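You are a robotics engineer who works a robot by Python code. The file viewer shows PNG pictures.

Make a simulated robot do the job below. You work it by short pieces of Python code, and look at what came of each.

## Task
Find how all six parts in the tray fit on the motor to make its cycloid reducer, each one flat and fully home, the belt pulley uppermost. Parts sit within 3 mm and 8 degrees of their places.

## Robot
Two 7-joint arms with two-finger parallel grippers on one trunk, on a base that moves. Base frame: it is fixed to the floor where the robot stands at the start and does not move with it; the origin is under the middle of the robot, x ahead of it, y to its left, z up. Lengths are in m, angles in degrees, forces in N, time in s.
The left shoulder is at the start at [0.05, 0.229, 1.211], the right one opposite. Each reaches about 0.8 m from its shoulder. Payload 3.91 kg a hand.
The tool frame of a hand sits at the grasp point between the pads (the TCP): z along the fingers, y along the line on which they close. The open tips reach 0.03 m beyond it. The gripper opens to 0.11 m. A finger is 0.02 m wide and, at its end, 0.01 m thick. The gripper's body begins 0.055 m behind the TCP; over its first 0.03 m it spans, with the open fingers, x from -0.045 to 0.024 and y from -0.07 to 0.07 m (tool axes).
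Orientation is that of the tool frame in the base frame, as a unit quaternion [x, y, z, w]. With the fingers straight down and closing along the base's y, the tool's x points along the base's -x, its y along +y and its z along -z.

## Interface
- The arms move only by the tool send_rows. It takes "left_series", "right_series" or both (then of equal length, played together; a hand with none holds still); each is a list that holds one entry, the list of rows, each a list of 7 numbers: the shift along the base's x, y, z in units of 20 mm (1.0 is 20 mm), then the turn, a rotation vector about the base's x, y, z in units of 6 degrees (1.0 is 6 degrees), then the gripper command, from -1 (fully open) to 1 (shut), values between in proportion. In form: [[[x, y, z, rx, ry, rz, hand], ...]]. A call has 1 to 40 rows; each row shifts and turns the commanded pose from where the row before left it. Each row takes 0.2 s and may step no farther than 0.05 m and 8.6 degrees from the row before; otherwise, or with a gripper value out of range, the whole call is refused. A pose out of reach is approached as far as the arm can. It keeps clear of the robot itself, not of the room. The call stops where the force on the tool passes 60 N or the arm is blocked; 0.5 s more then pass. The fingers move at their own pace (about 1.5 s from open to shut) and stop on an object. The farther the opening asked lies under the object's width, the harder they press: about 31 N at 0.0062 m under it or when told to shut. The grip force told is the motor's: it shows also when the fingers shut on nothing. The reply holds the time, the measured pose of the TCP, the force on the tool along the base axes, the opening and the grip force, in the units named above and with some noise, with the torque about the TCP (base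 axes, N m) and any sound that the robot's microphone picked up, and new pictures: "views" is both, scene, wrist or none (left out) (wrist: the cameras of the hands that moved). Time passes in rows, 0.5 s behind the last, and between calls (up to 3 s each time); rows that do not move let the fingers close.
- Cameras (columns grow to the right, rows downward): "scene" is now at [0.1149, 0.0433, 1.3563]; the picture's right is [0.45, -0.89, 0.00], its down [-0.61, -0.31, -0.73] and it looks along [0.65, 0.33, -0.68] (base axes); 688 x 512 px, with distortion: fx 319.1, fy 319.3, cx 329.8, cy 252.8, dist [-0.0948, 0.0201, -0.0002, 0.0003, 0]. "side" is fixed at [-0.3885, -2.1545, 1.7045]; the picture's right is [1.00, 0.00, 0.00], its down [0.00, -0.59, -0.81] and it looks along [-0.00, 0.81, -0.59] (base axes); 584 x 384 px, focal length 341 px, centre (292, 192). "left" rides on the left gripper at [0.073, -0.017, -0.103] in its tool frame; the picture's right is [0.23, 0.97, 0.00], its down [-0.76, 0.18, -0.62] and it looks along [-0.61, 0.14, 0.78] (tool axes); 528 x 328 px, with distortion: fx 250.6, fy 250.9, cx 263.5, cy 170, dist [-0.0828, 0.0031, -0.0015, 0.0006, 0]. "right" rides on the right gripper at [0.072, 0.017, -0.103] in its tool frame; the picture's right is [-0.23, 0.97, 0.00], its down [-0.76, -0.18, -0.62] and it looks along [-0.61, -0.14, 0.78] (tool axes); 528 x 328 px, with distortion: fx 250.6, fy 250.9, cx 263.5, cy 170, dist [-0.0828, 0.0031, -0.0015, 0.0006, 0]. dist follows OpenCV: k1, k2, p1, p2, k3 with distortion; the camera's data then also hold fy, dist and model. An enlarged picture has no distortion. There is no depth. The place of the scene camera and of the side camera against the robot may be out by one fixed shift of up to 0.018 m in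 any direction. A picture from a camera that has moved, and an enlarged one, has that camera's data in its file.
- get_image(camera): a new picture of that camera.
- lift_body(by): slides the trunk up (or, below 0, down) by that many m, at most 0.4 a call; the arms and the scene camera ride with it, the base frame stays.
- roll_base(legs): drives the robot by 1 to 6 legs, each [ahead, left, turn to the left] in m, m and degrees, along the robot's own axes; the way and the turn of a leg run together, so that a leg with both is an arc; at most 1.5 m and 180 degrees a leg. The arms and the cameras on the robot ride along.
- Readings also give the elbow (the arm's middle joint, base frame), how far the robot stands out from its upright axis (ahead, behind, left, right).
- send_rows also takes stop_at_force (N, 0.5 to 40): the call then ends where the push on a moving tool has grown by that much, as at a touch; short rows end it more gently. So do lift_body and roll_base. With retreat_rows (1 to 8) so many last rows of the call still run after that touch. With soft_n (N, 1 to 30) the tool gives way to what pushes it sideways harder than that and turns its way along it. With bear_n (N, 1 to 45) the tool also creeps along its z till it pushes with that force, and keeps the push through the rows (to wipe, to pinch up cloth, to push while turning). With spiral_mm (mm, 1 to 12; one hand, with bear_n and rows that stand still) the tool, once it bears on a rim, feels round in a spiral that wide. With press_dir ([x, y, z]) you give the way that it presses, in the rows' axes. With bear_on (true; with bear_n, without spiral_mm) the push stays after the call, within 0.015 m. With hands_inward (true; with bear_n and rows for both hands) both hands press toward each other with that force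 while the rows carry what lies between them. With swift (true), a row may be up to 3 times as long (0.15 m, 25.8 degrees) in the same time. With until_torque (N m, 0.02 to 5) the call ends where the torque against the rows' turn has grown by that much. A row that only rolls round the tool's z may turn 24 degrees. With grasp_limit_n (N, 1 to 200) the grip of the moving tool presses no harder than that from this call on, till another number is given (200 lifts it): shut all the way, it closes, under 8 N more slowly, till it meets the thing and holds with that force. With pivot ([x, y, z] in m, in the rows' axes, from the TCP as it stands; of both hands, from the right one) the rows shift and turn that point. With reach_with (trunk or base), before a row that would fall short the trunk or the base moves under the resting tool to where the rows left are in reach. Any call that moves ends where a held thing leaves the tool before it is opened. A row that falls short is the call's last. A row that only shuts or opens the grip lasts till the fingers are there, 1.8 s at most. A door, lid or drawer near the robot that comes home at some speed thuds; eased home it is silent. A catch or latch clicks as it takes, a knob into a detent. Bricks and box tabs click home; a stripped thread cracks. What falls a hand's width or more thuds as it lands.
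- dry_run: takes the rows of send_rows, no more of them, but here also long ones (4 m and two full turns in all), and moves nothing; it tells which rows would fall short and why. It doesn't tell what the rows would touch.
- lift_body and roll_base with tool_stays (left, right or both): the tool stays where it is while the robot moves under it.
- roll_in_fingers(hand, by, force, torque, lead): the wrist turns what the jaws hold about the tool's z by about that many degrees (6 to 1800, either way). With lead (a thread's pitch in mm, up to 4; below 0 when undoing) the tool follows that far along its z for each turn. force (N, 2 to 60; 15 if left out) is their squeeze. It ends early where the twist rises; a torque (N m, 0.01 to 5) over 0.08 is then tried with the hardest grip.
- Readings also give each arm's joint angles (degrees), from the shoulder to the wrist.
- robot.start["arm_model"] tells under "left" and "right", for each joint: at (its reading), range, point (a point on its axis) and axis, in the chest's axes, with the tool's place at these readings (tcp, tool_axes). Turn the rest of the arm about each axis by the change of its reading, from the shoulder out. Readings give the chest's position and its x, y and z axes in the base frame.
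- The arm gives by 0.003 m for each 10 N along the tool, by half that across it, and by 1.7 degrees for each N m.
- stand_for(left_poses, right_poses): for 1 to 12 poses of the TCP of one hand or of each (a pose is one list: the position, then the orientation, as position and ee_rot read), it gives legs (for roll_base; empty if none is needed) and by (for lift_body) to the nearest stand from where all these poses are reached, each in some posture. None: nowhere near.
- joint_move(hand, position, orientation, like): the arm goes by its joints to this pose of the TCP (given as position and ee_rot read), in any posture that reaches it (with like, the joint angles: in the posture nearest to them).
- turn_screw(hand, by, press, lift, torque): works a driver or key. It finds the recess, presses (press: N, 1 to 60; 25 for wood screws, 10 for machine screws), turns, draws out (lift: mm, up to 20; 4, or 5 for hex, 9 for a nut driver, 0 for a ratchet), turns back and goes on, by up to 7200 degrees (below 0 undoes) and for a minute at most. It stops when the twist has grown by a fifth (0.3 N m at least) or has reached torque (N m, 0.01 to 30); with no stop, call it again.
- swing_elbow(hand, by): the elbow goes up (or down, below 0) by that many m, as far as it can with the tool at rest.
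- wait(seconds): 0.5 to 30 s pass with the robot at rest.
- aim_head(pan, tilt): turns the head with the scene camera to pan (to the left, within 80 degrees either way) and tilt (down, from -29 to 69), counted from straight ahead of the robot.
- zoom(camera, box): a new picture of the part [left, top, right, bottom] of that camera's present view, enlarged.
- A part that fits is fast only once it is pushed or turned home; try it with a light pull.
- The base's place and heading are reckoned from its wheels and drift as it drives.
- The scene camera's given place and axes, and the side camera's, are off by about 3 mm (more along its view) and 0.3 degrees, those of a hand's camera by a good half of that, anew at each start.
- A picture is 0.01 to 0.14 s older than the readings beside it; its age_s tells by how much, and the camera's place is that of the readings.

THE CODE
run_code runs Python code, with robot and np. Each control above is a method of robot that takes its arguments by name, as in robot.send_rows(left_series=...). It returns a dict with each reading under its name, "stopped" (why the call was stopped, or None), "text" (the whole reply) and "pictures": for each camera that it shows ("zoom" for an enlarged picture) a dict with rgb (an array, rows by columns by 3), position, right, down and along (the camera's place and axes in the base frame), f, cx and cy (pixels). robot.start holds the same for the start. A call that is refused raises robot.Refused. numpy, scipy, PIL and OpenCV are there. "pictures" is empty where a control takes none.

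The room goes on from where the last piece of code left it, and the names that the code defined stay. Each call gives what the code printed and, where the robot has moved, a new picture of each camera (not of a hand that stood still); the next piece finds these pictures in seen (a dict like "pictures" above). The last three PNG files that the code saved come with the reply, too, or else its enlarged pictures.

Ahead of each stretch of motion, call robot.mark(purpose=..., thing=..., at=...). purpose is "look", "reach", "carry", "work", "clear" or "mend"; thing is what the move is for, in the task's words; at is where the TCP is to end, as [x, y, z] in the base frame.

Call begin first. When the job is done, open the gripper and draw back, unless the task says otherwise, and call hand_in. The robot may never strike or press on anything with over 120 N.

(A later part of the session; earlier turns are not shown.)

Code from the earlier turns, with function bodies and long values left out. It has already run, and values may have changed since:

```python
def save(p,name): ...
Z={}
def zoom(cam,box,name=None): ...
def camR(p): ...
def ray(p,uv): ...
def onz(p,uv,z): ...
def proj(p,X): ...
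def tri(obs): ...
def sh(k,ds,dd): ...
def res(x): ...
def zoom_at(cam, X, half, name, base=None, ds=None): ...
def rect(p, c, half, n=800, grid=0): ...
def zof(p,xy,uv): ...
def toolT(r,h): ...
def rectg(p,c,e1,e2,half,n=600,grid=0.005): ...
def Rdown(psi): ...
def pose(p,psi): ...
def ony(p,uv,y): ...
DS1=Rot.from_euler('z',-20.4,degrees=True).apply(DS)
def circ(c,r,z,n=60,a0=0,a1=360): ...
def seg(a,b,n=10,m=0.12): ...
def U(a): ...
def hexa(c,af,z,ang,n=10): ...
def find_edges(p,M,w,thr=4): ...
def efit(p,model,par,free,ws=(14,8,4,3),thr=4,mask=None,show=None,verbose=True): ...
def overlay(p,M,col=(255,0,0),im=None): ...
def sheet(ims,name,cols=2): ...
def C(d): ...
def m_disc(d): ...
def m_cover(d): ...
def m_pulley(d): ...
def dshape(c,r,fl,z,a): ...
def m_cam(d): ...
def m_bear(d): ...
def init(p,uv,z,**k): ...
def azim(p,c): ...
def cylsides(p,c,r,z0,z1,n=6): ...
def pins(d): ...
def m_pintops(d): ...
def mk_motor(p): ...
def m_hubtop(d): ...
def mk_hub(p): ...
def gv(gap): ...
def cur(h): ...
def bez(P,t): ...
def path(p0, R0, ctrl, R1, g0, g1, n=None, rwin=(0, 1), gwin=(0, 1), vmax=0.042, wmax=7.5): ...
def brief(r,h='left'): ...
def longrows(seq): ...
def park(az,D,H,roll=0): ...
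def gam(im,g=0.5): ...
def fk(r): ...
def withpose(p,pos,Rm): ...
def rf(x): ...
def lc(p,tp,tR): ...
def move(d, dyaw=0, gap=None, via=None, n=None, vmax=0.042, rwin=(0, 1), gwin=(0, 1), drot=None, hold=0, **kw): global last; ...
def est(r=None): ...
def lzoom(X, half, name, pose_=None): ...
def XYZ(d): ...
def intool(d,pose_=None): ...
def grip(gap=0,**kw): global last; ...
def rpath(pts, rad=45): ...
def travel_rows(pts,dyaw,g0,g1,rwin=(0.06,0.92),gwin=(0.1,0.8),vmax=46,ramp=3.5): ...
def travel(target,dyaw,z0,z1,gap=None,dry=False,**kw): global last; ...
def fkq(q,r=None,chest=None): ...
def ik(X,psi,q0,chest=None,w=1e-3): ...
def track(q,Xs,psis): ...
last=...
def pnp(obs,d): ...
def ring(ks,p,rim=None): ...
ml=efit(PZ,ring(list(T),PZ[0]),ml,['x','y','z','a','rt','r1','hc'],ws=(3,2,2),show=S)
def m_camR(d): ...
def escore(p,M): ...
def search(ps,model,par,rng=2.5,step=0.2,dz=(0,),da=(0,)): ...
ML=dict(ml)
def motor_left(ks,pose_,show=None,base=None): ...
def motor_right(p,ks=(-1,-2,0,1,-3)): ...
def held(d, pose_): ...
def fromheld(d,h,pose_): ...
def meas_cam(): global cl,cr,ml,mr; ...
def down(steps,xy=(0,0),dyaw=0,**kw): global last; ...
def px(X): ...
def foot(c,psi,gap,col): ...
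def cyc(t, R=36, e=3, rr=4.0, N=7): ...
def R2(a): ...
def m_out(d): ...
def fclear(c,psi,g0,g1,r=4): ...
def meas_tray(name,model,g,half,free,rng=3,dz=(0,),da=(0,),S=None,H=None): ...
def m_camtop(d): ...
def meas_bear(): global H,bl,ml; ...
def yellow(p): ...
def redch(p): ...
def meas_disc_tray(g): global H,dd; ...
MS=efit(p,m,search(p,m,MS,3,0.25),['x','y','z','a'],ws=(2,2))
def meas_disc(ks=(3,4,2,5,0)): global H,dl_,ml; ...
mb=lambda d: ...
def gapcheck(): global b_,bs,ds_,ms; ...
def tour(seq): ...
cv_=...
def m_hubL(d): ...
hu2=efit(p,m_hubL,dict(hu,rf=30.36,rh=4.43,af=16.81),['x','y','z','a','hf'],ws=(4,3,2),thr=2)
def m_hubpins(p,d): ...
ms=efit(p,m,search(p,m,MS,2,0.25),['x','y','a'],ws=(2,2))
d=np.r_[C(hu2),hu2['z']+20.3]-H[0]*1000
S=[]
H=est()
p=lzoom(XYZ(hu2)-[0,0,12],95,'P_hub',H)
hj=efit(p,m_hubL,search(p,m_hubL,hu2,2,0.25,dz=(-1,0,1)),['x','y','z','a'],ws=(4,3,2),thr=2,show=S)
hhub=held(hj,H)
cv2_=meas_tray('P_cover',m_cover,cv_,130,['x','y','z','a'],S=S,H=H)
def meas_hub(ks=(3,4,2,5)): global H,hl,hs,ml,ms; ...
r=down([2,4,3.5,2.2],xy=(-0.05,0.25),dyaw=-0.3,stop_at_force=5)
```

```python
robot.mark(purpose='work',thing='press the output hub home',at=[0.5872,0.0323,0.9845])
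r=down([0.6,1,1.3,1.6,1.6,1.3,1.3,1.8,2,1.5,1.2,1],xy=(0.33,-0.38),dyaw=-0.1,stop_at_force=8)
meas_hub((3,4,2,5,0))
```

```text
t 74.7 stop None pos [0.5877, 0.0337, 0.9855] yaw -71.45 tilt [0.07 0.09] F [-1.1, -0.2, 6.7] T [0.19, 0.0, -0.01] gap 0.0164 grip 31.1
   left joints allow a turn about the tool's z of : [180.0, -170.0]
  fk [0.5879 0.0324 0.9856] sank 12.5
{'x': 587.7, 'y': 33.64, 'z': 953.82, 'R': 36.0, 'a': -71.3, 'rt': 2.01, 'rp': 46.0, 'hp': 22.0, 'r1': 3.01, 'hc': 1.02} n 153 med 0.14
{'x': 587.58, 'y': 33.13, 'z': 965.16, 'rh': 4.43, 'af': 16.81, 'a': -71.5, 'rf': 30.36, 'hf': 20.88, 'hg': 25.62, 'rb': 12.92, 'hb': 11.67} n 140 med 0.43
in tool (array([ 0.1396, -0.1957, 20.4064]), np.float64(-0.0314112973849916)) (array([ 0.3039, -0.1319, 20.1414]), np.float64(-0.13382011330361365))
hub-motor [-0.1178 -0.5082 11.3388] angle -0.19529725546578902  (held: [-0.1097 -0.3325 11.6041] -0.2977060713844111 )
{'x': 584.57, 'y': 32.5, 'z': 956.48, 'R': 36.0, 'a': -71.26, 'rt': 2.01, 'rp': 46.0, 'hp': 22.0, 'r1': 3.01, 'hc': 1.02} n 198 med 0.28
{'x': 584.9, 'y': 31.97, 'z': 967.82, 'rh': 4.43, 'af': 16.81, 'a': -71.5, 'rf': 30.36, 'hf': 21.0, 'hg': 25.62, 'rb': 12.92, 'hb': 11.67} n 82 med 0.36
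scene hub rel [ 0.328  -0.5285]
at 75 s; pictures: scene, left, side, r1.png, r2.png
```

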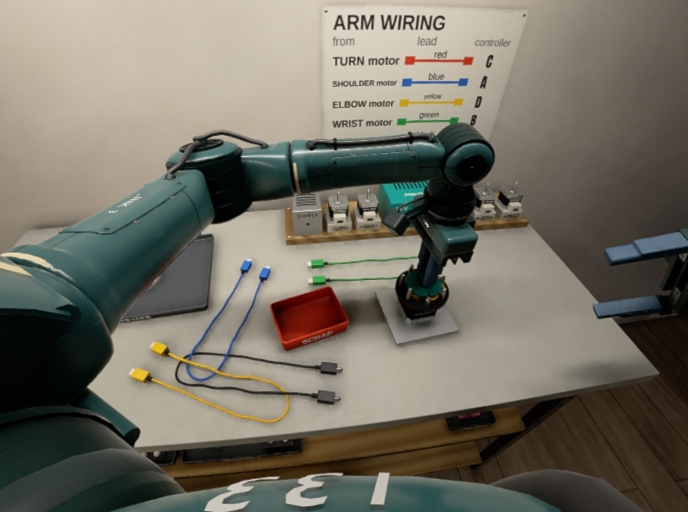

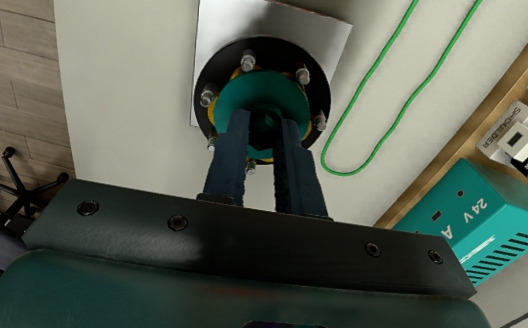

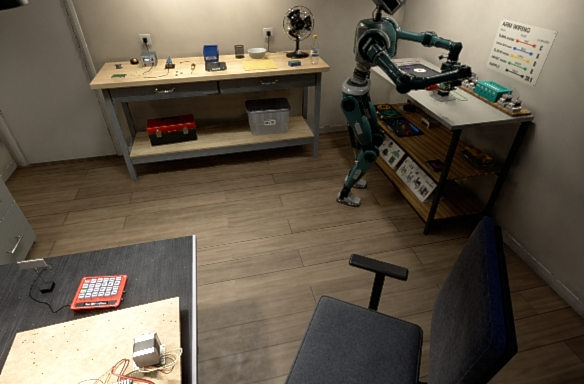

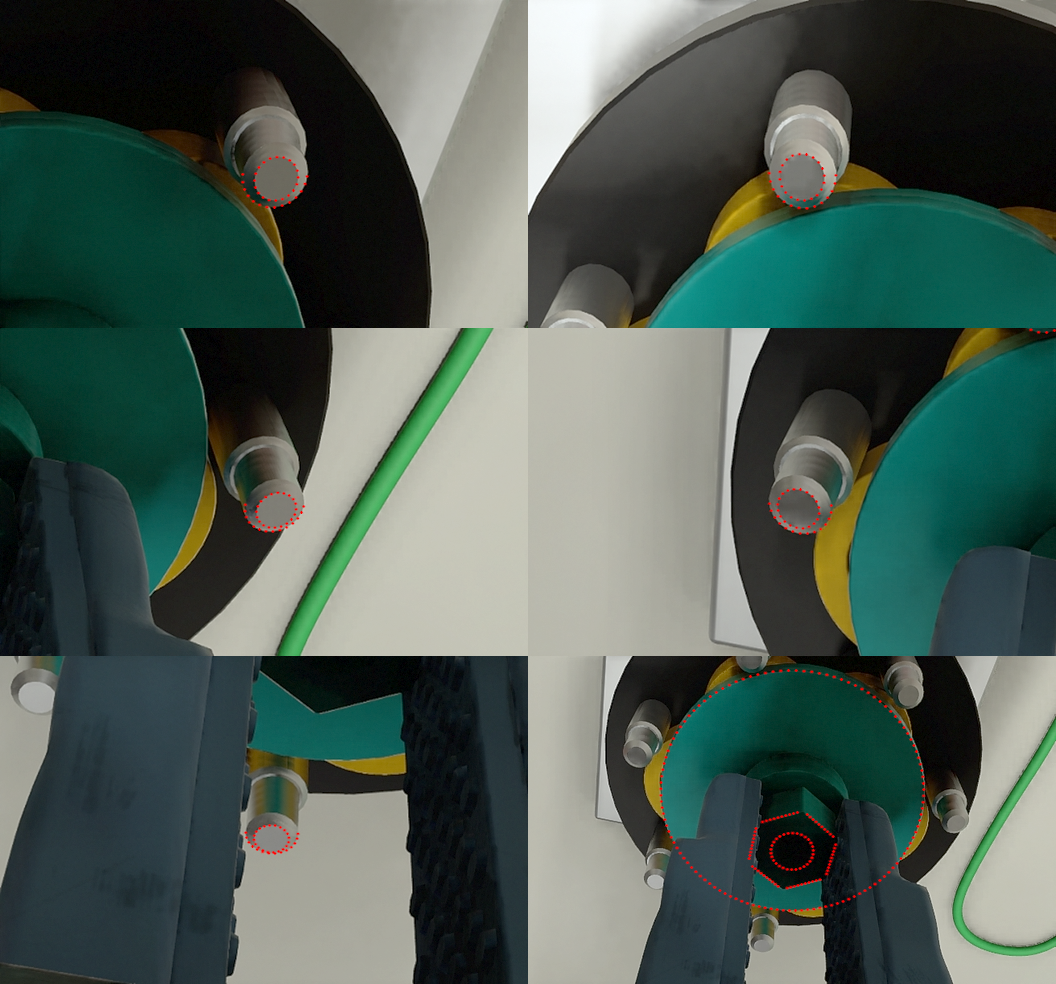

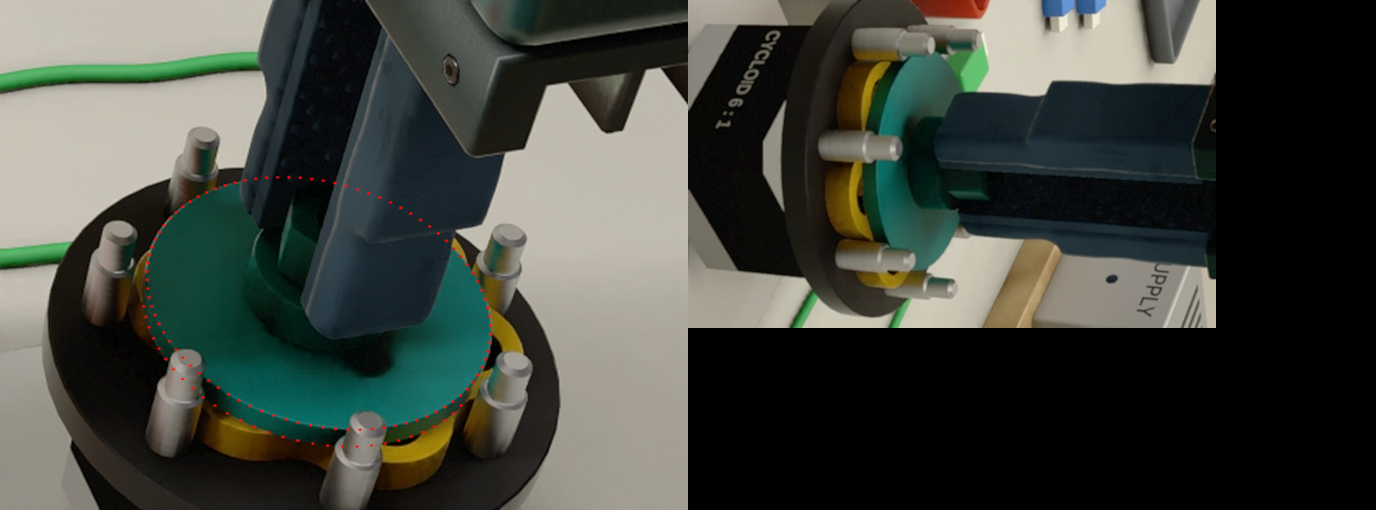

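```python
robot.mark(purpose='clear',thing='output hub',at=[0.5877,0.033,1.02])
grip(26)
robot.mark(purpose='reach',thing='cover plate in the tray',at=[0.6076,0.5962,0.8945])
r=travel([607.6,596.2,915],1.4,1060,1010,gap=102,gwin=(0.08,0.7))
S=[]; H=est()
cv_=meas_tray('R_cover',m_cover,cv_,135,['x','y','z','a'],S=S,H=H,dz=(-1,0,1))
zoom_at('scene',[0.586,0.031,0.946],36,'R_motorS',ds=DS1); zoom_at('right',[0.584,0.031,0.946],52,'R_motorR')
sheet(S+[Z['R_motorR']['rgb'],Z['R_motorS']['rgb']],'r1.png')
```

```text
t 75.7 stop None pos [0.5876, 0.0337, 0.9855] yaw -71.45 tilt [0. 0.] F [1.1, -0.5, -0.7] T [-0.02, -0.01, 0.0] gap 0.0261 grip 0.0
   left_mean force : [0.24, 0.04, 0.38]
   right_mean force : [-0.22, -0.08, -0.28]
   left joints allow a turn about the tool's z of : [180.0, -170.0]
every row is in reach 19
t 79.9 stop None pos [0.6065, 0.5962, 0.9119] yaw -70.21 tilt [-0.19  0.13] F [-0.4, 1.3, -0.7] T [0.03, 0.01, -0.01] gap 0.1015 grip 0.1
   left joints allow a turn about the tool's z of : [110.0, -230.0]
  fk [0.6077 0.5968 0.912 ] cmd [0.6071 0.5977 1.0271] [58.5, 93.7, -80.5, 84.8, 94.1, -68.4, -59.1] [0.0925, 0.1426, 1.2083]
{'x': 608.11, 'y': 596.06, 'z': 871.05, 'a': 13.23, 'R': 36.0, 'rb': 13.51, 'rh': 3.33, 'ro': 43.88} n 290 med 0.12
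   in tool (array([-0.8397,  0.8724, 40.8909]), np.float64(83.37791376032138))
at 80 s; pictures: scene, left, side, r1.png
```

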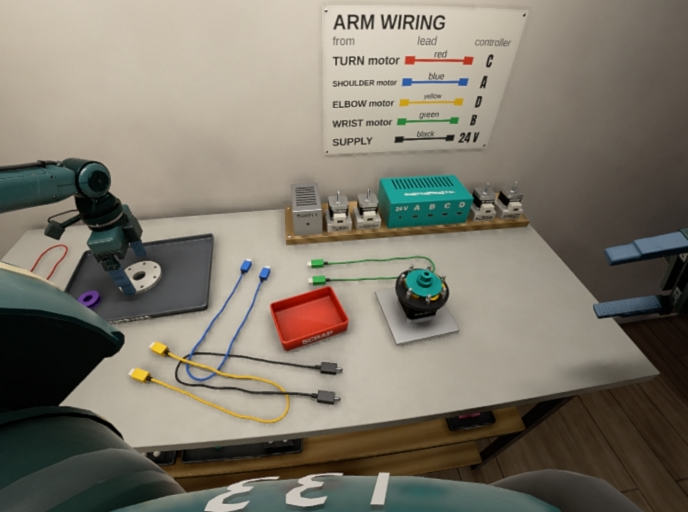

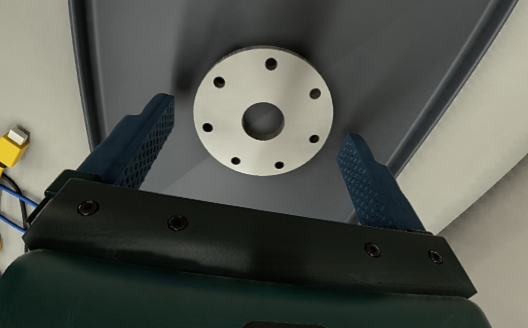

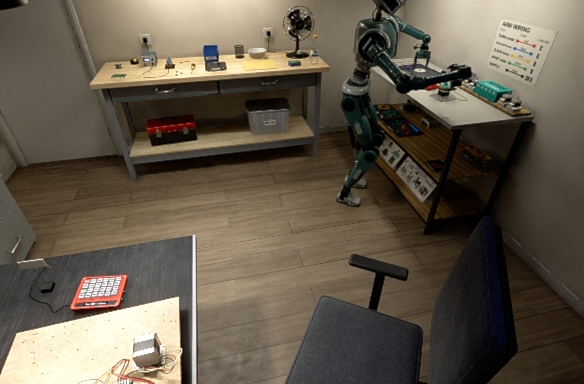

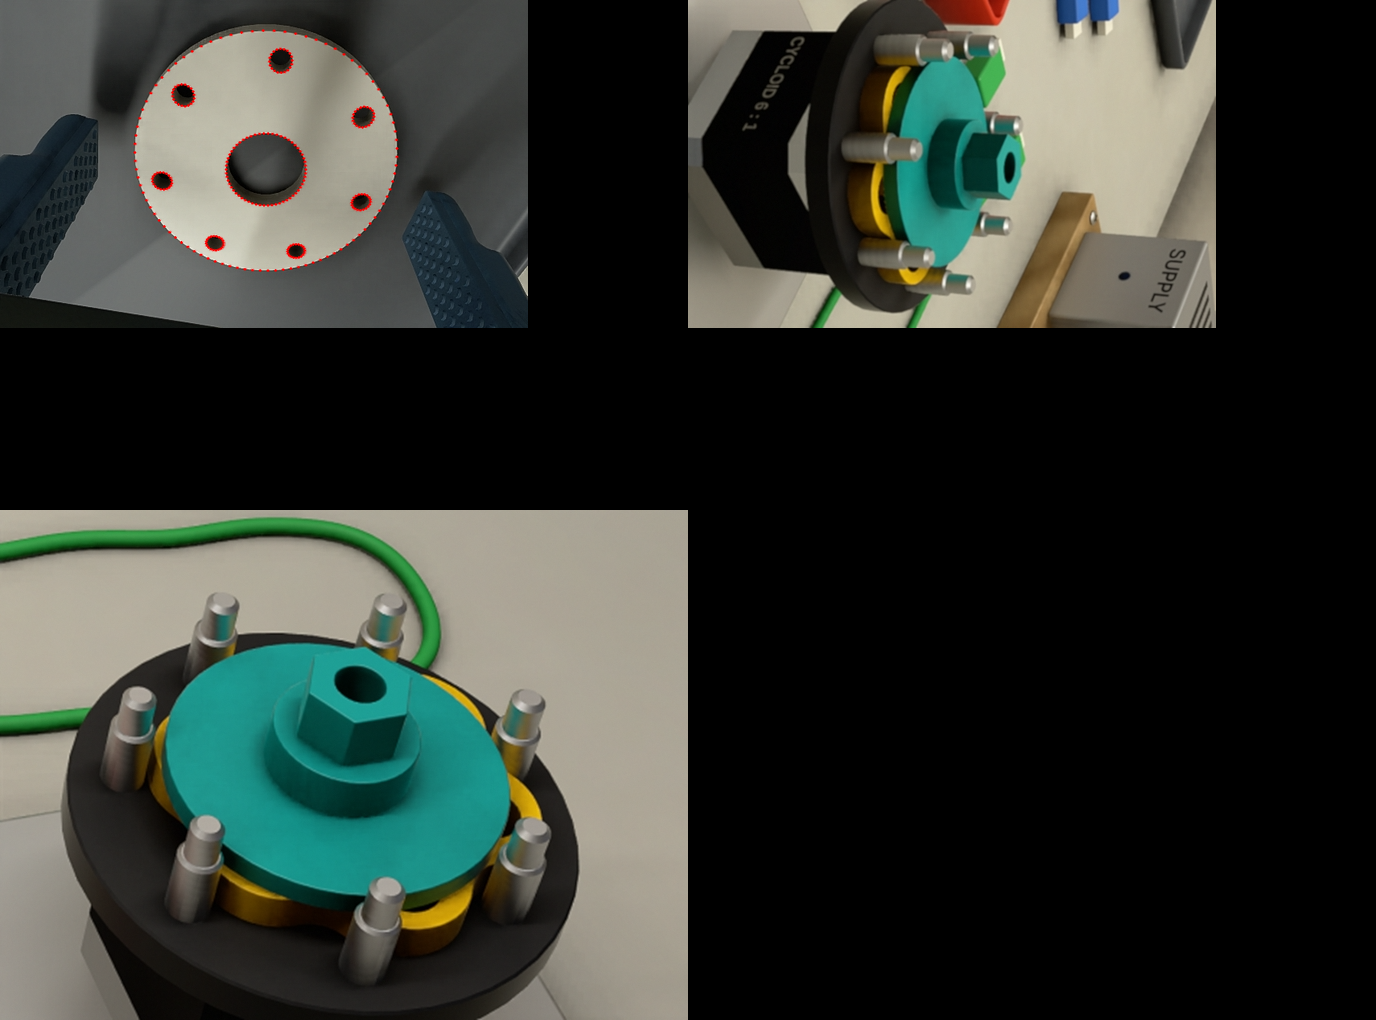

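```python
def tomotor(p,m):
    # the picture re-expressed in the motor's frame (origin on the axis at the pin tops)
    q=dict(p); q['position']=p['position']-XYZ(m)/1000; return q
p=Z['R_motorS']; m=ring(range(7),p); MS=efit(p,m,search(p,m,dict(MS),3,0.25,dz=(-1,0,1)),['x','y','z','a'],ws=(2,2)); pS=tomotor(p,MS)
p=Z['R_motorR']; MR=motor_right(p,range(7)); pR=tomotor(p,MR)
S=[]
HM=efit([pS,pR],m_hubL,dict(hj,x=0,y=-0.4,z=11.5,a=-71.5),['x','y','z','a','hf'],ws=(4,3,2),show=S)
HM1=efit(pS,m_hubtop,HM,['x','y','a'],ws=(3,2))
d=np.r_[C(cv_),cv_['z']+23.8]-H[0]*1000; print(d)
r=move(d,gap=95,via=[np.r_[d[:2],-4]],vmax=0.008,stop_at_force=5)
if r['stopped'] is None:
    grip(0); H=est()
    cj=meas_tray('S_cover',m_cover,cv_,140,['x','y','z','a'],S=S,H=H,dz=(-1,0,1)); hcov=held(cj,H)
    if last['left_finger_gap']>0.084 and np.linalg.norm(hcov[0][:2])<2:
        robot.mark(purpose='carry',thing='cover plate onto the seven pins',at=[0.5873,0.0328,0.977])
        tg=np.array([587.3,32.9])-Rdown(-51.7).apply(hcov[0])[:2]
        r=travel([tg[0],tg[1],1002],(-71.3+2*360/7)-cj['a'],1020,1075)
        H=est(); g=fromheld(cj,hcov,H)
        S+=[lzoom(XYZ(g),140,'T_cov',H)['rgb'],zoom_at('scene',[0.586,0.030,0.958],40,'T_S',ds=DS1)['rgb'],zoom_at('right',[0.584,0.031,0.952],54,'T_R')['rgb']]
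sheet(S,'r1.png')
```

```text
{'x': 584.64, 'y': 32.42, 'z': 956.42, 'R': 36.0, 'a': -71.26, 'rt': 2.01, 'rp': 46.0, 'hp': 22.0, 'r1': 3.01, 'hc': 1.02} n 225 med 0.17
{'x': 583.51, 'y': 32.13, 'z': 952.81, 'R': 36.0, 'a': -71.37, 'rt': 2.01, 'rp': 46.0, 'hp': 22.0, 'r1': 3.01, 'hc': 1.02} n 222 med 0.34
{'x': -0.08, 'y': -0.4, 'z': 11.78, 'rh': 4.43, 'af': 16.81, 'a': -71.36, 'rf': 30.36, 'hf': 21.1, 'hg': 25.62, 'rb': 12.92, 'hb': 11.67} n 382 med 0.25
{'x': -0.05, 'y': -0.38, 'z': 11.78, 'rh': 4.43, 'af': 16.81, 'a': -71.2, 'rf': 30.36, 'hf': 21.1, 'hg': 25.62, 'rb': 12.92, 'hb': 11.67} n 83 med 0.14
[  1.0235  -0.4222 -17.0938]
t 81.2 stop None pos [0.6075, 0.5946, 0.8965] yaw -70.21 tilt [-0.19  0.13] F [0.0, -0.8, 0.5] T [0.01, 0.02, -0.02] gap 0.0957 grip 0.0
   left joints allow a turn about the tool's z of : [110.0, -230.0]
  fk [0.6081 0.5947 0.8953] cmd [0.6081 0.5973 1.01  ] rows 4
t 82.2 stop None pos [0.6085, 0.5956, 0.8962] yaw -70.21 tilt [-0.22  0.29] F [-0.3, 0.3, 0.4] T [-0.06, 0.0, 0.0] gap 0.0868 grip 31.3
   left_mean force : [0.15, -0.05, 0.27]
   right_mean force : [0.03, 0.23, -0.08]
   left joints allow a turn about the tool's z of : [110.0, -230.0]
{'x': 608.41, 'y': 596.71, 'z': 871.66, 'a': 13.2, 'R': 36.0, 'rb': 13.51, 'rh': 3.33, 'ro': 43.88} n 289 med 0.16
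   in tool (array([ 1.2175, -0.0447, 24.238 ]), np.float64(83.37437680981283))
every row is in reach 19
t 86.4 stop None pos [0.5872, 0.0319, 1.0002] yaw -51.70 tilt [ 0.1  -0.05] F [0.5, -0.3, -0.5] T [-0.01, 0.04, 0.01] gap 0.0868 grip 30.6
   left joints allow a turn about the tool's z of : [200.0, -150.0]
  fk [0.5873 0.0319 1.0017] cmd [0.5873 0.0338 1.1161] [79.8, 21.1, -78.1, 84.1, 79.4, -97.0, 30.1] [0.0913, 0.1423, 1.2068]
at 86 s; pictures: scene, left, side, r1.png
```

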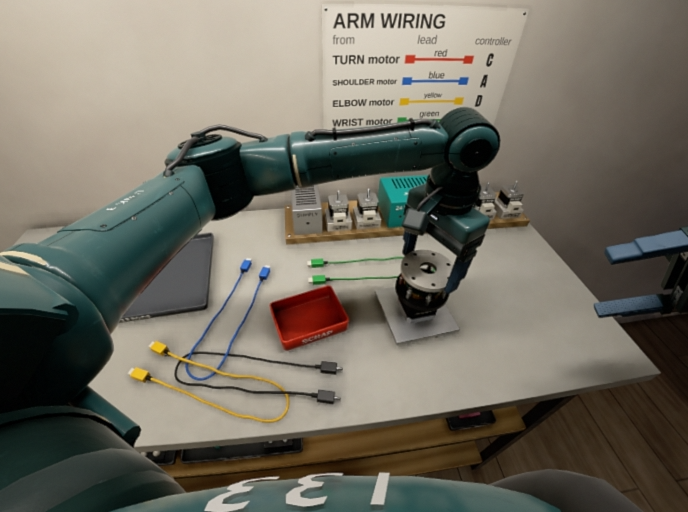

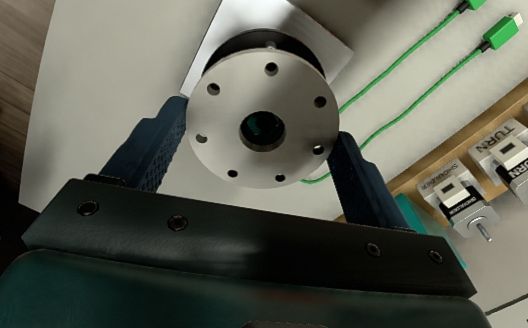

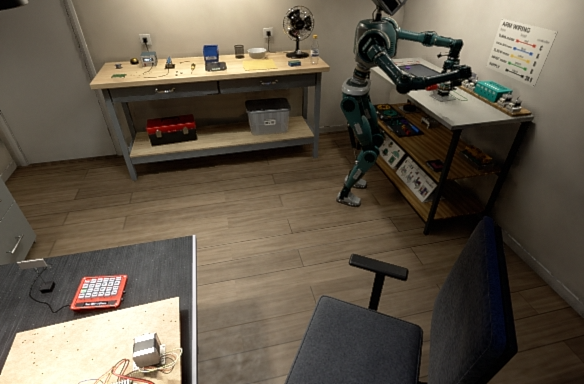

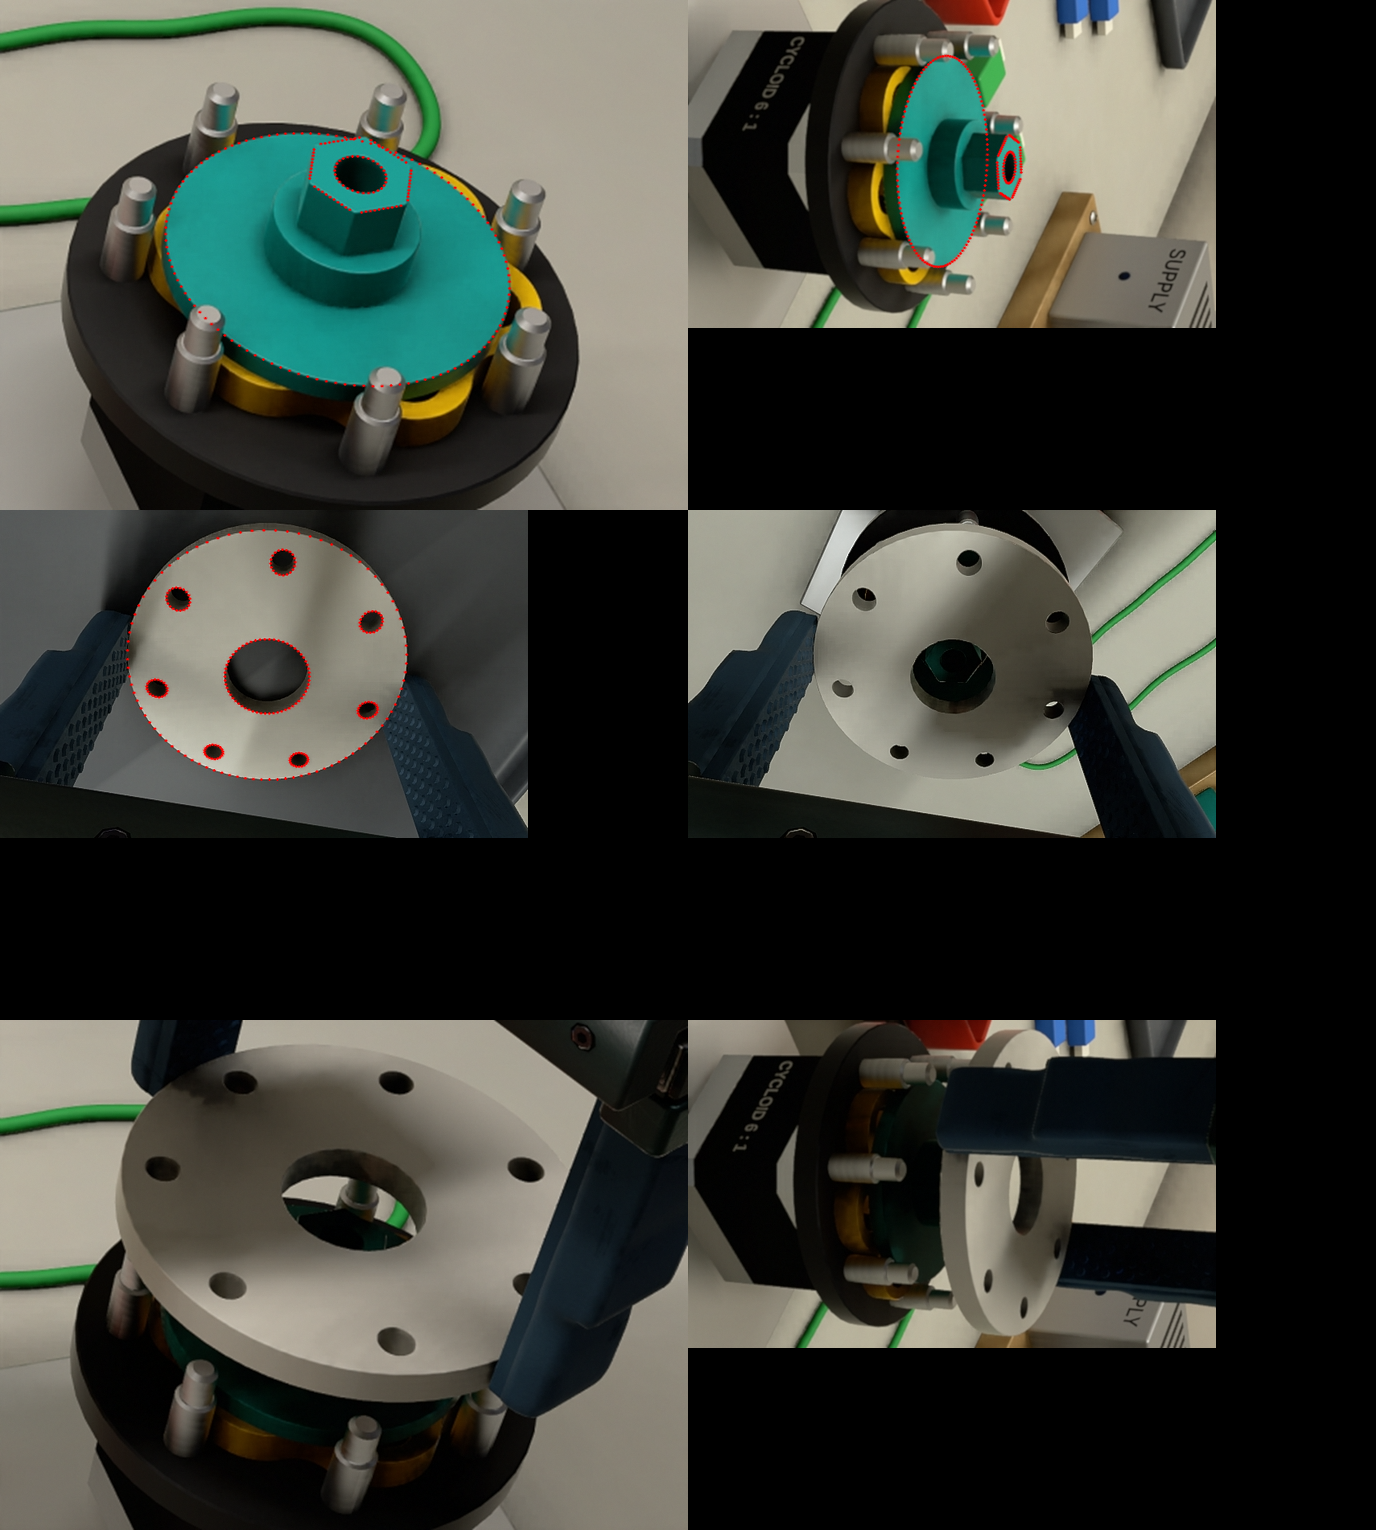

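```python
def near_model(p,ks,tops=True):
    az=azim(p,np.array([585,32.]))
    def m(d):
        P=pins(d); L=[]
        for k in ks:
            c=P[k%7]; L+=[cylsides(p,c,d['r2'],d['z']-9.5,d['z']-19,10),circ(c,d['r2'],d['z']-d['hs'],12,az-70,az+70),circ(c,d['r2'],d['z']-d['hq'],12,az-70,az+70)]
            if tops: L+=[circ(c,d['rt'],d['z'],20),circ(c,d['r1'],d['z']-d['hc'],14,az+90,az+270)]
        L+=[circ(C(d),d['rp'],d['z']-d['hb'],24,az+42,az+85),circ(C(d),d['rp'],d['z']-d['hb'],24,az-85,az-42)]
        return np.vstack(L)
    return m
S=[]
KS=[5,4]; KR=[6,0,5]
NS=efit(Z['R_motorS'],near_model(Z['R_motorS'],KS),dict(MS,r2=4,hs=8.7,hq=22,hb=30,rp=46),['r2','hs','hq','hb','rp'],ws=(6,3,2),show=S)
NR=efit(Z['R_motorR'],near_model(Z['R_motorR'],KR),dict(MR,r2=4,hs=8.7,hq=22,hb=30,rp=46),['r2','hs','hq','hb','rp'],ws=(5,3,2),show=S)
def meas_cover(tops=True):
    global cm,H
    H=est(); S=[]
    g=fromheld(cj,hcov,H); p=lzoom(XYZ(g),140,'T_cov',H); cl_=efit(p,m_cover,g,['x','y','z','a'],ws=(4,3,2)); print('in tool',held(cl_,H),hcov)
    V=[]
    for cam,X,hf,N,K,ds in (('scene',[0.586,0.030,0.948],40,NS,KS,DS1),('right',[0.584,0.031,0.950],56,NR,KR,None)):
        q=zoom_at(cam,X,hf,'T_'+cam,ds=ds); m=near_model(q,K,tops); e=efit(q,m,search(q,m,N,3 if cam=='scene' else 5,0.25),['x','y'],ws=(3,2),verbose=False)
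        print(cam,XYZ(e)-XYZ(N)); V.append((tomotor(q,e),overlay(q,m(e),(0,255,0),gam(q['rgb'],0.7))))
    g=dict(cl_); g.update(zip('xyz',XYZ(cl_)-XYZ(ML))); ps=[v[0] for v in V]
    cm=efit(ps,m_cover,search(ps,m_cover,g,2,0.25,dz=(-1.5,-0.75,0,0.75,1.5)),['x','y','z','a'],ws=(3,2,2))
    for q in ps: efit(q,m_cover,cm,['x','y','a'],ws=(2,2))
    print('cover rel',XYZ(cm),'angle (left)',cl_['a']-(-71.3+720/7),'angle (scene)',cm['a']-(NS['a']+720/7))
    sheet([overlay(q,m_cover(cm),im=i) for q,i in V]+[gam(lzoom(XYZ(cl_),48,'T_bore',H)['rgb'],0.6)],'r1.png')
meas_cover(); sheet(S,'r2.png')
```

```text
{'x': 584.64, 'y': 32.42, 'z': 956.42, 'R': 36.0, 'a': -71.26, 'rt': 2.01, 'rp': 45.97, 'hp': 22.0, 'r1': 3.01, 'hc': 1.02, 'r2': 4.05, 'hs': 8.6, 'hq': 21.97, 'hb': 30.15} n 182 med 0.2
{'x': 583.51, 'y': 32.13, 'z': 952.81, 'R': 36.0, 'a': -71.37, 'rt': 2.01, 'rp': 45.81, 'hp': 22.0, 'r1': 3.01, 'hc': 1.02, 'r2': 4.08, 'hs': 8.74, 'hq': 22.01, 'hb': 30.35} n 260 med 0.27
{'x': 586.57, 'y': 32.85, 'z': 976.84, 'a': 31.57, 'R': 36.0, 'rb': 13.51, 'rh': 3.33, 'ro': 43.88} n 284 med 0.17
in tool (array([ 1.1934,  0.0054, 24.0977]), np.float64(83.29076450319272)) (array([ 1.2175, -0.0447, 24.238 ]), np.float64(83.37437680981283))
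scene [0.0049 0.0326 0.    ]
right [ 0.1466 -0.0477  0.    ]
{'x': -0.15, 'y': -0.33, 'z': 23.84, 'a': 31.66, 'R': 36.0, 'rb': 13.51, 'rh': 3.33, 'ro': 43.88} n 455 med 0.39
{'x': -0.16, 'y': -0.32, 'z': 23.84, 'a': 31.65, 'R': 36.0, 'rb': 13.51, 'rh': 3.33, 'ro': 43.88} n 244 med 0.48
{'x': -0.15, 'y': -0.37, 'z': 23.84, 'a': 31.71, 'R': 36.0, 'rb': 13.51, 'rh': 3.33, 'ro': 43.88} n 211 med 0.31
cover rel [-0.1459 -0.327  23.8369] angle (left) 0.016922196262598277 angle (scene) 0.060883508089379035
at 86 s; pictures: r1.png, r2.png
```

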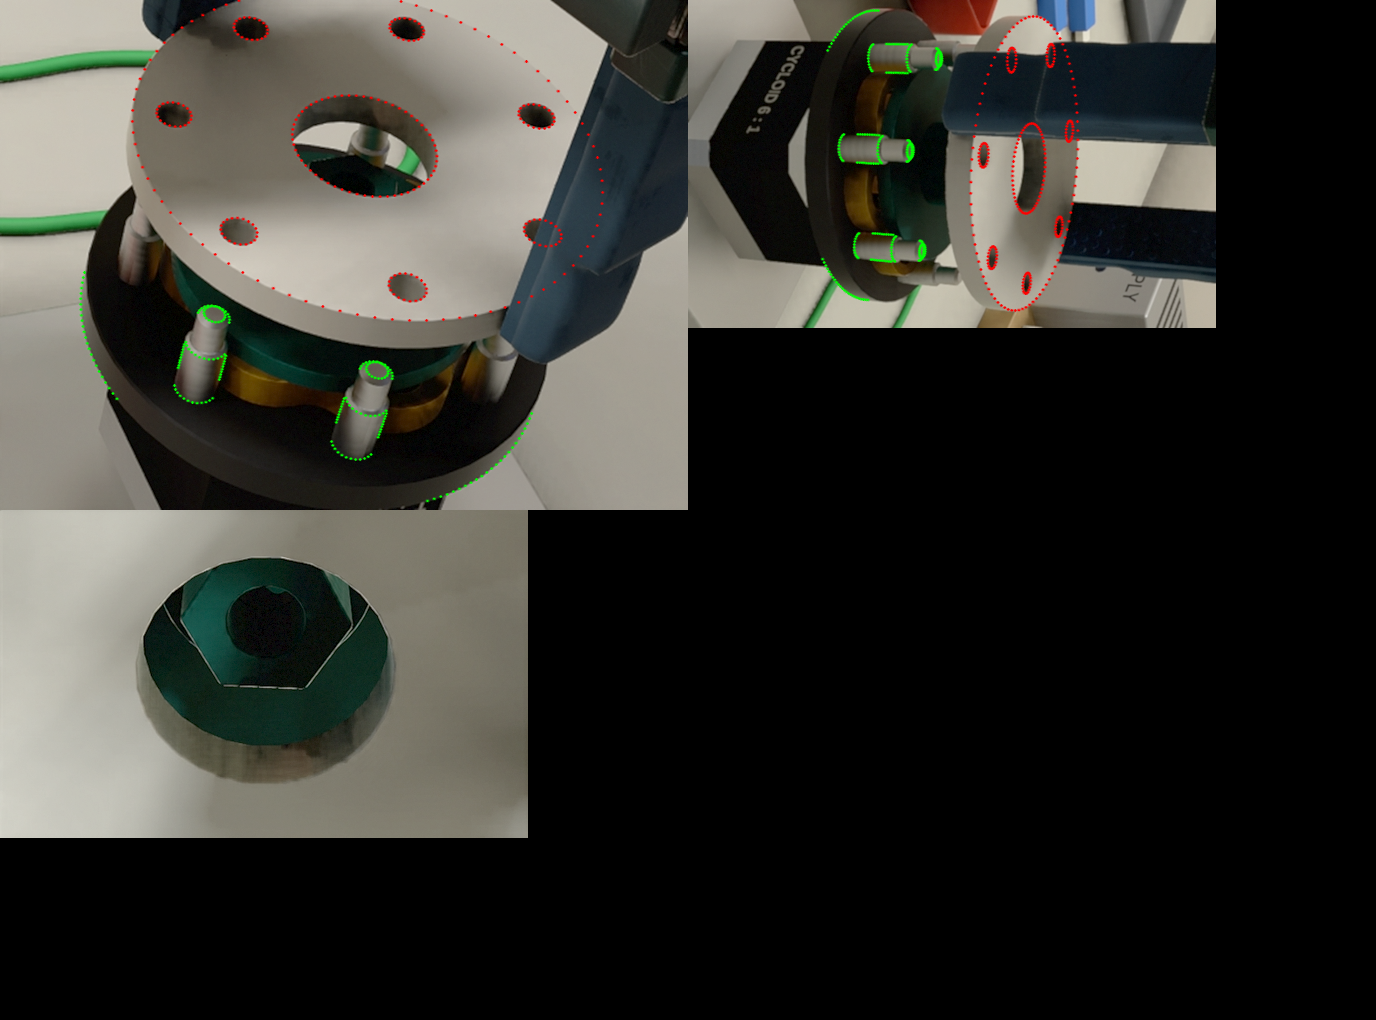

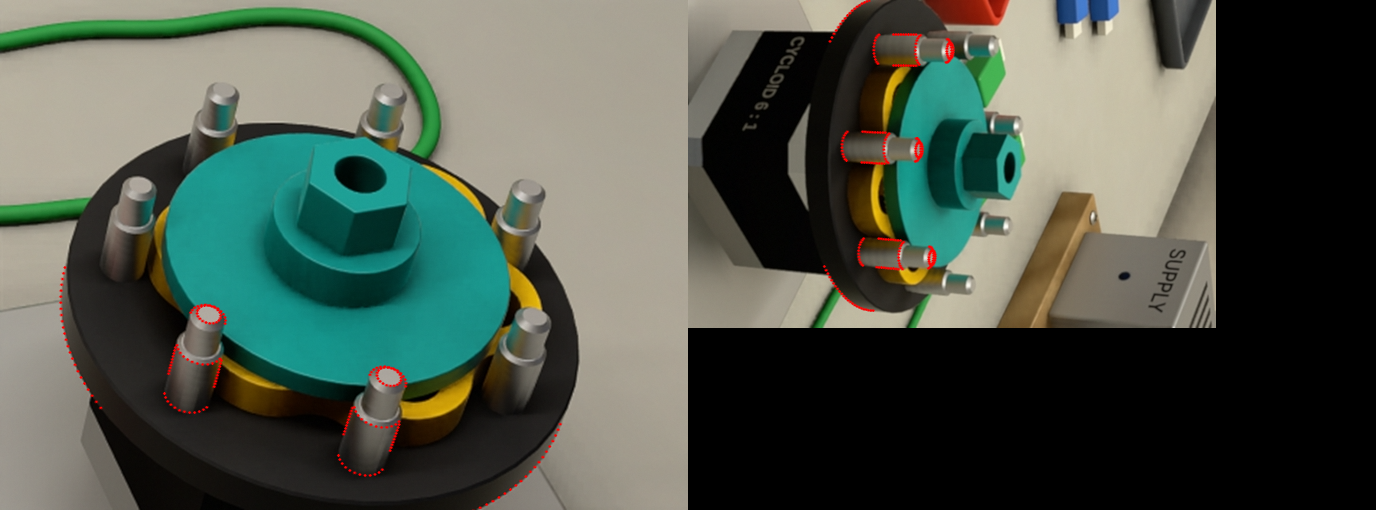

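```python
r=down([2,4,4,3,1.7],xy=(0.3,0.05),stop_at_force=5)
meas_cover(tops=False)
```

```text
t 87.8 stop None pos [0.5877, 0.0319, 0.9862] yaw -51.70 tilt [ 0.05 -0.15] F [0.2, -0.6, 0.6] T [-0.02, 0.0, -0.03] gap 0.0868 grip 30.2
   left joints allow a turn about the tool's z of : [200.0, -150.0]
  fk [0.5882 0.0318 0.9855] sank 15.1
{'x': 587.24, 'y': 32.78, 'z': 961.76, 'a': 31.64, 'R': 36.0, 'rb': 13.51, 'rh': 3.33, 'ro': 43.88} n 278 med 0.17
in tool (array([ 1.2171, -0.0029, 24.0847]), np.float64(83.32384130177505)) (array([ 1.2175, -0.0447, 24.238 ]), np.float64(83.37437680981283))
scene [0.0245 0.0792 0.    ]
right [ 0.086  -0.0594  0.    ]
{'x': -0.2, 'y': -0.24, 'z': 9.44, 'a': 31.7, 'R': 36.0, 'rb': 13.51, 'rh': 3.33, 'ro': 43.88} n 468 med 0.34
{'x': -0.21, 'y': -0.24, 'z': 9.44, 'a': 31.68, 'R': 36.0, 'rb': 13.51, 'rh': 3.33, 'ro': 43.88} n 258 med 0.35
{'x': -0.19, 'y': -0.28, 'z': 9.44, 'a': 31.77, 'R': 36.0, 'rb': 13.51, 'rh': 3.33, 'ro': 43.88} n 210 med 0.34
cover rel [-0.1977 -0.2433  9.4423] angle (left) 0.08555285986175676 angle (scene) 0.10150958352314277
at 88 s; pictures: scene, left, side, r1.png
```

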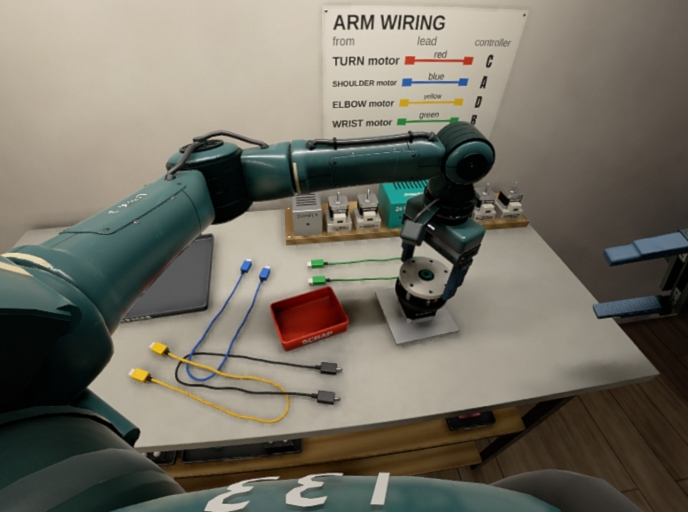

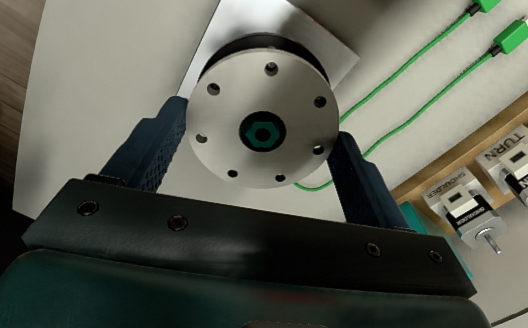

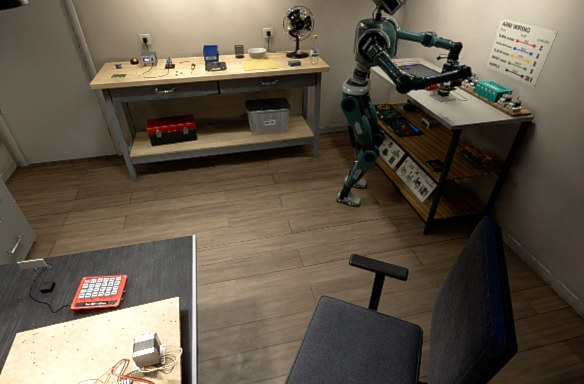

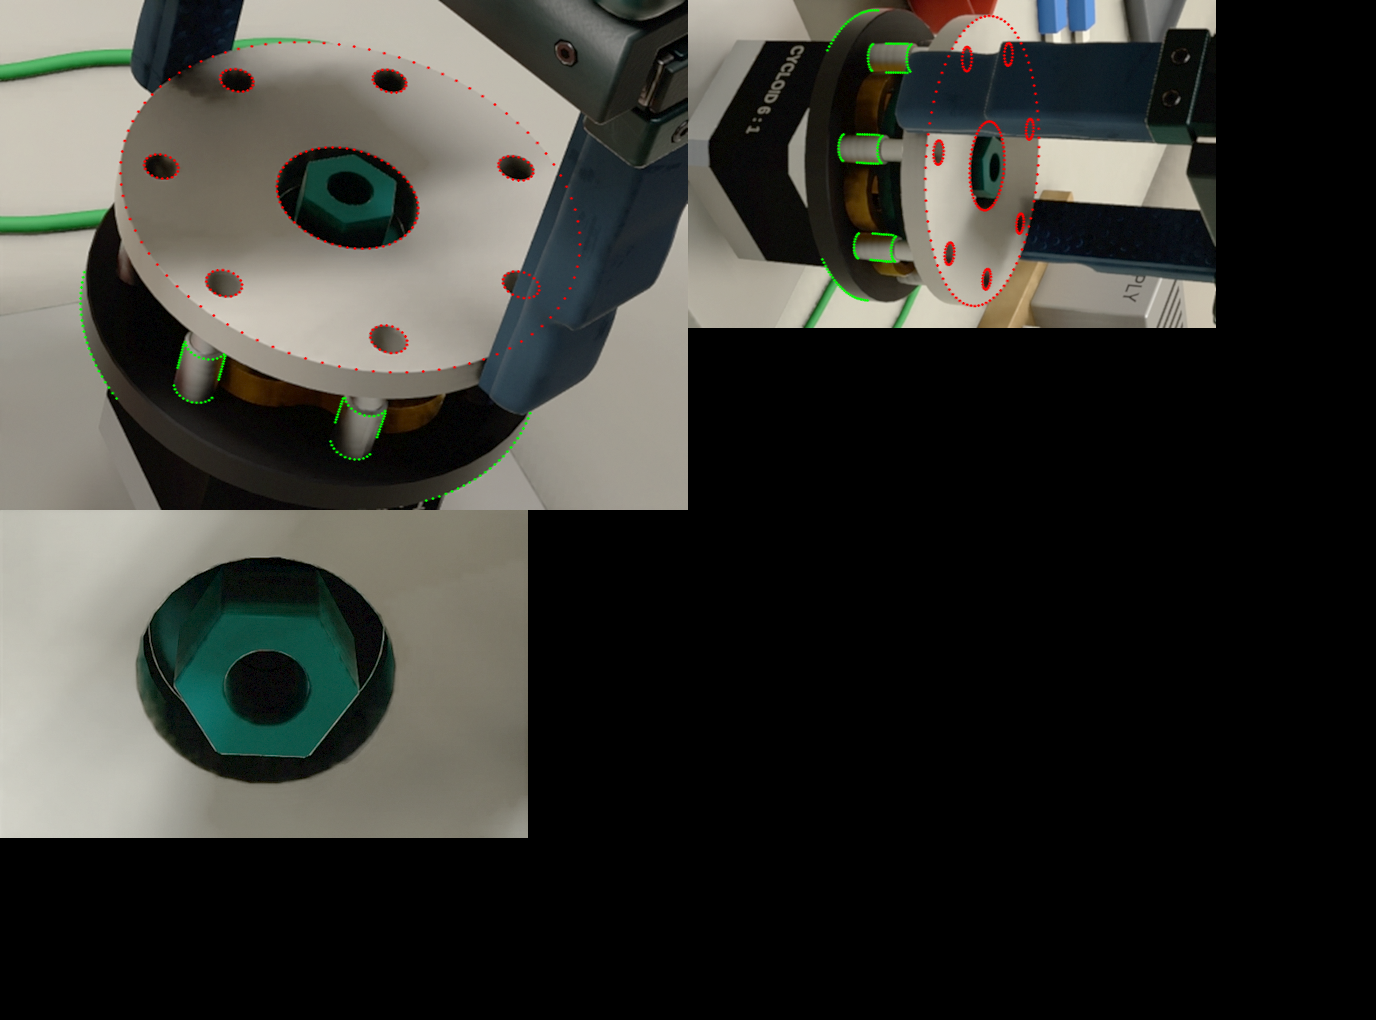

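```python
robot.mark(purpose='work',thing='press the cover plate home on the pins',at=[0.588,0.032,0.976])
r=down([0.8,1.2,1.4,1.6,2,2,1.5,1.2,1],xy=(0.17,0.05),stop_at_force=10)
meas_cover(tops=False)
```

```text
t 89.9 stop None pos [0.5872, 0.0318, 0.9777] yaw -51.70 tilt [ 0.05 -0.15] F [-0.1, 1.4, 8.5] T [0.06, 0.22, 0.01] gap 0.0868 grip 31.2
   left joints allow a turn about the tool's z of : [200.0, -150.0]
   heard : snap
  fk [0.5881 0.0315 0.9775] sank 8.3
{'x': 586.97, 'y': 32.51, 'z': 953.37, 'a': 31.53, 'R': 36.0, 'rb': 13.51, 'rh': 3.33, 'ro': 43.88} n 266 med 0.24
in tool (array([ 1.1593,  0.033 , 24.2062]), np.float64(83.26697900515731)) (array([ 1.2175, -0.0447, 24.238 ]), np.float64(83.37437680981283))
scene [0.0247 0.0251 0.    ]
right [-0.0252 -0.2365  0.    ]
{'x': 0.03, 'y': 0.1, 'z': -0.17, 'a': 31.65, 'R': 36.0, 'rb': 13.51, 'rh': 3.33, 'ro': 43.88} n 427 med 0.33
{'x': 0.0, 'y': 0.1, 'z': -0.17, 'a': 31.64, 'R': 36.0, 'rb': 13.51, 'rh': 3.33, 'ro': 43.88} n 237 med 0.32
{'x': 0.13, 'y': 0.16, 'z': -0.17, 'a': 31.61, 'R': 36.0, 'rb': 13.51, 'rh': 3.33, 'ro': 43.88} n 193 med 0.29
cover rel [ 0.0258  0.1011 -0.1685] angle (left) -0.02229951874892322 angle (scene) 0.048673777028412246
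at 90 s; pictures: scene, left, side, r1.png
```

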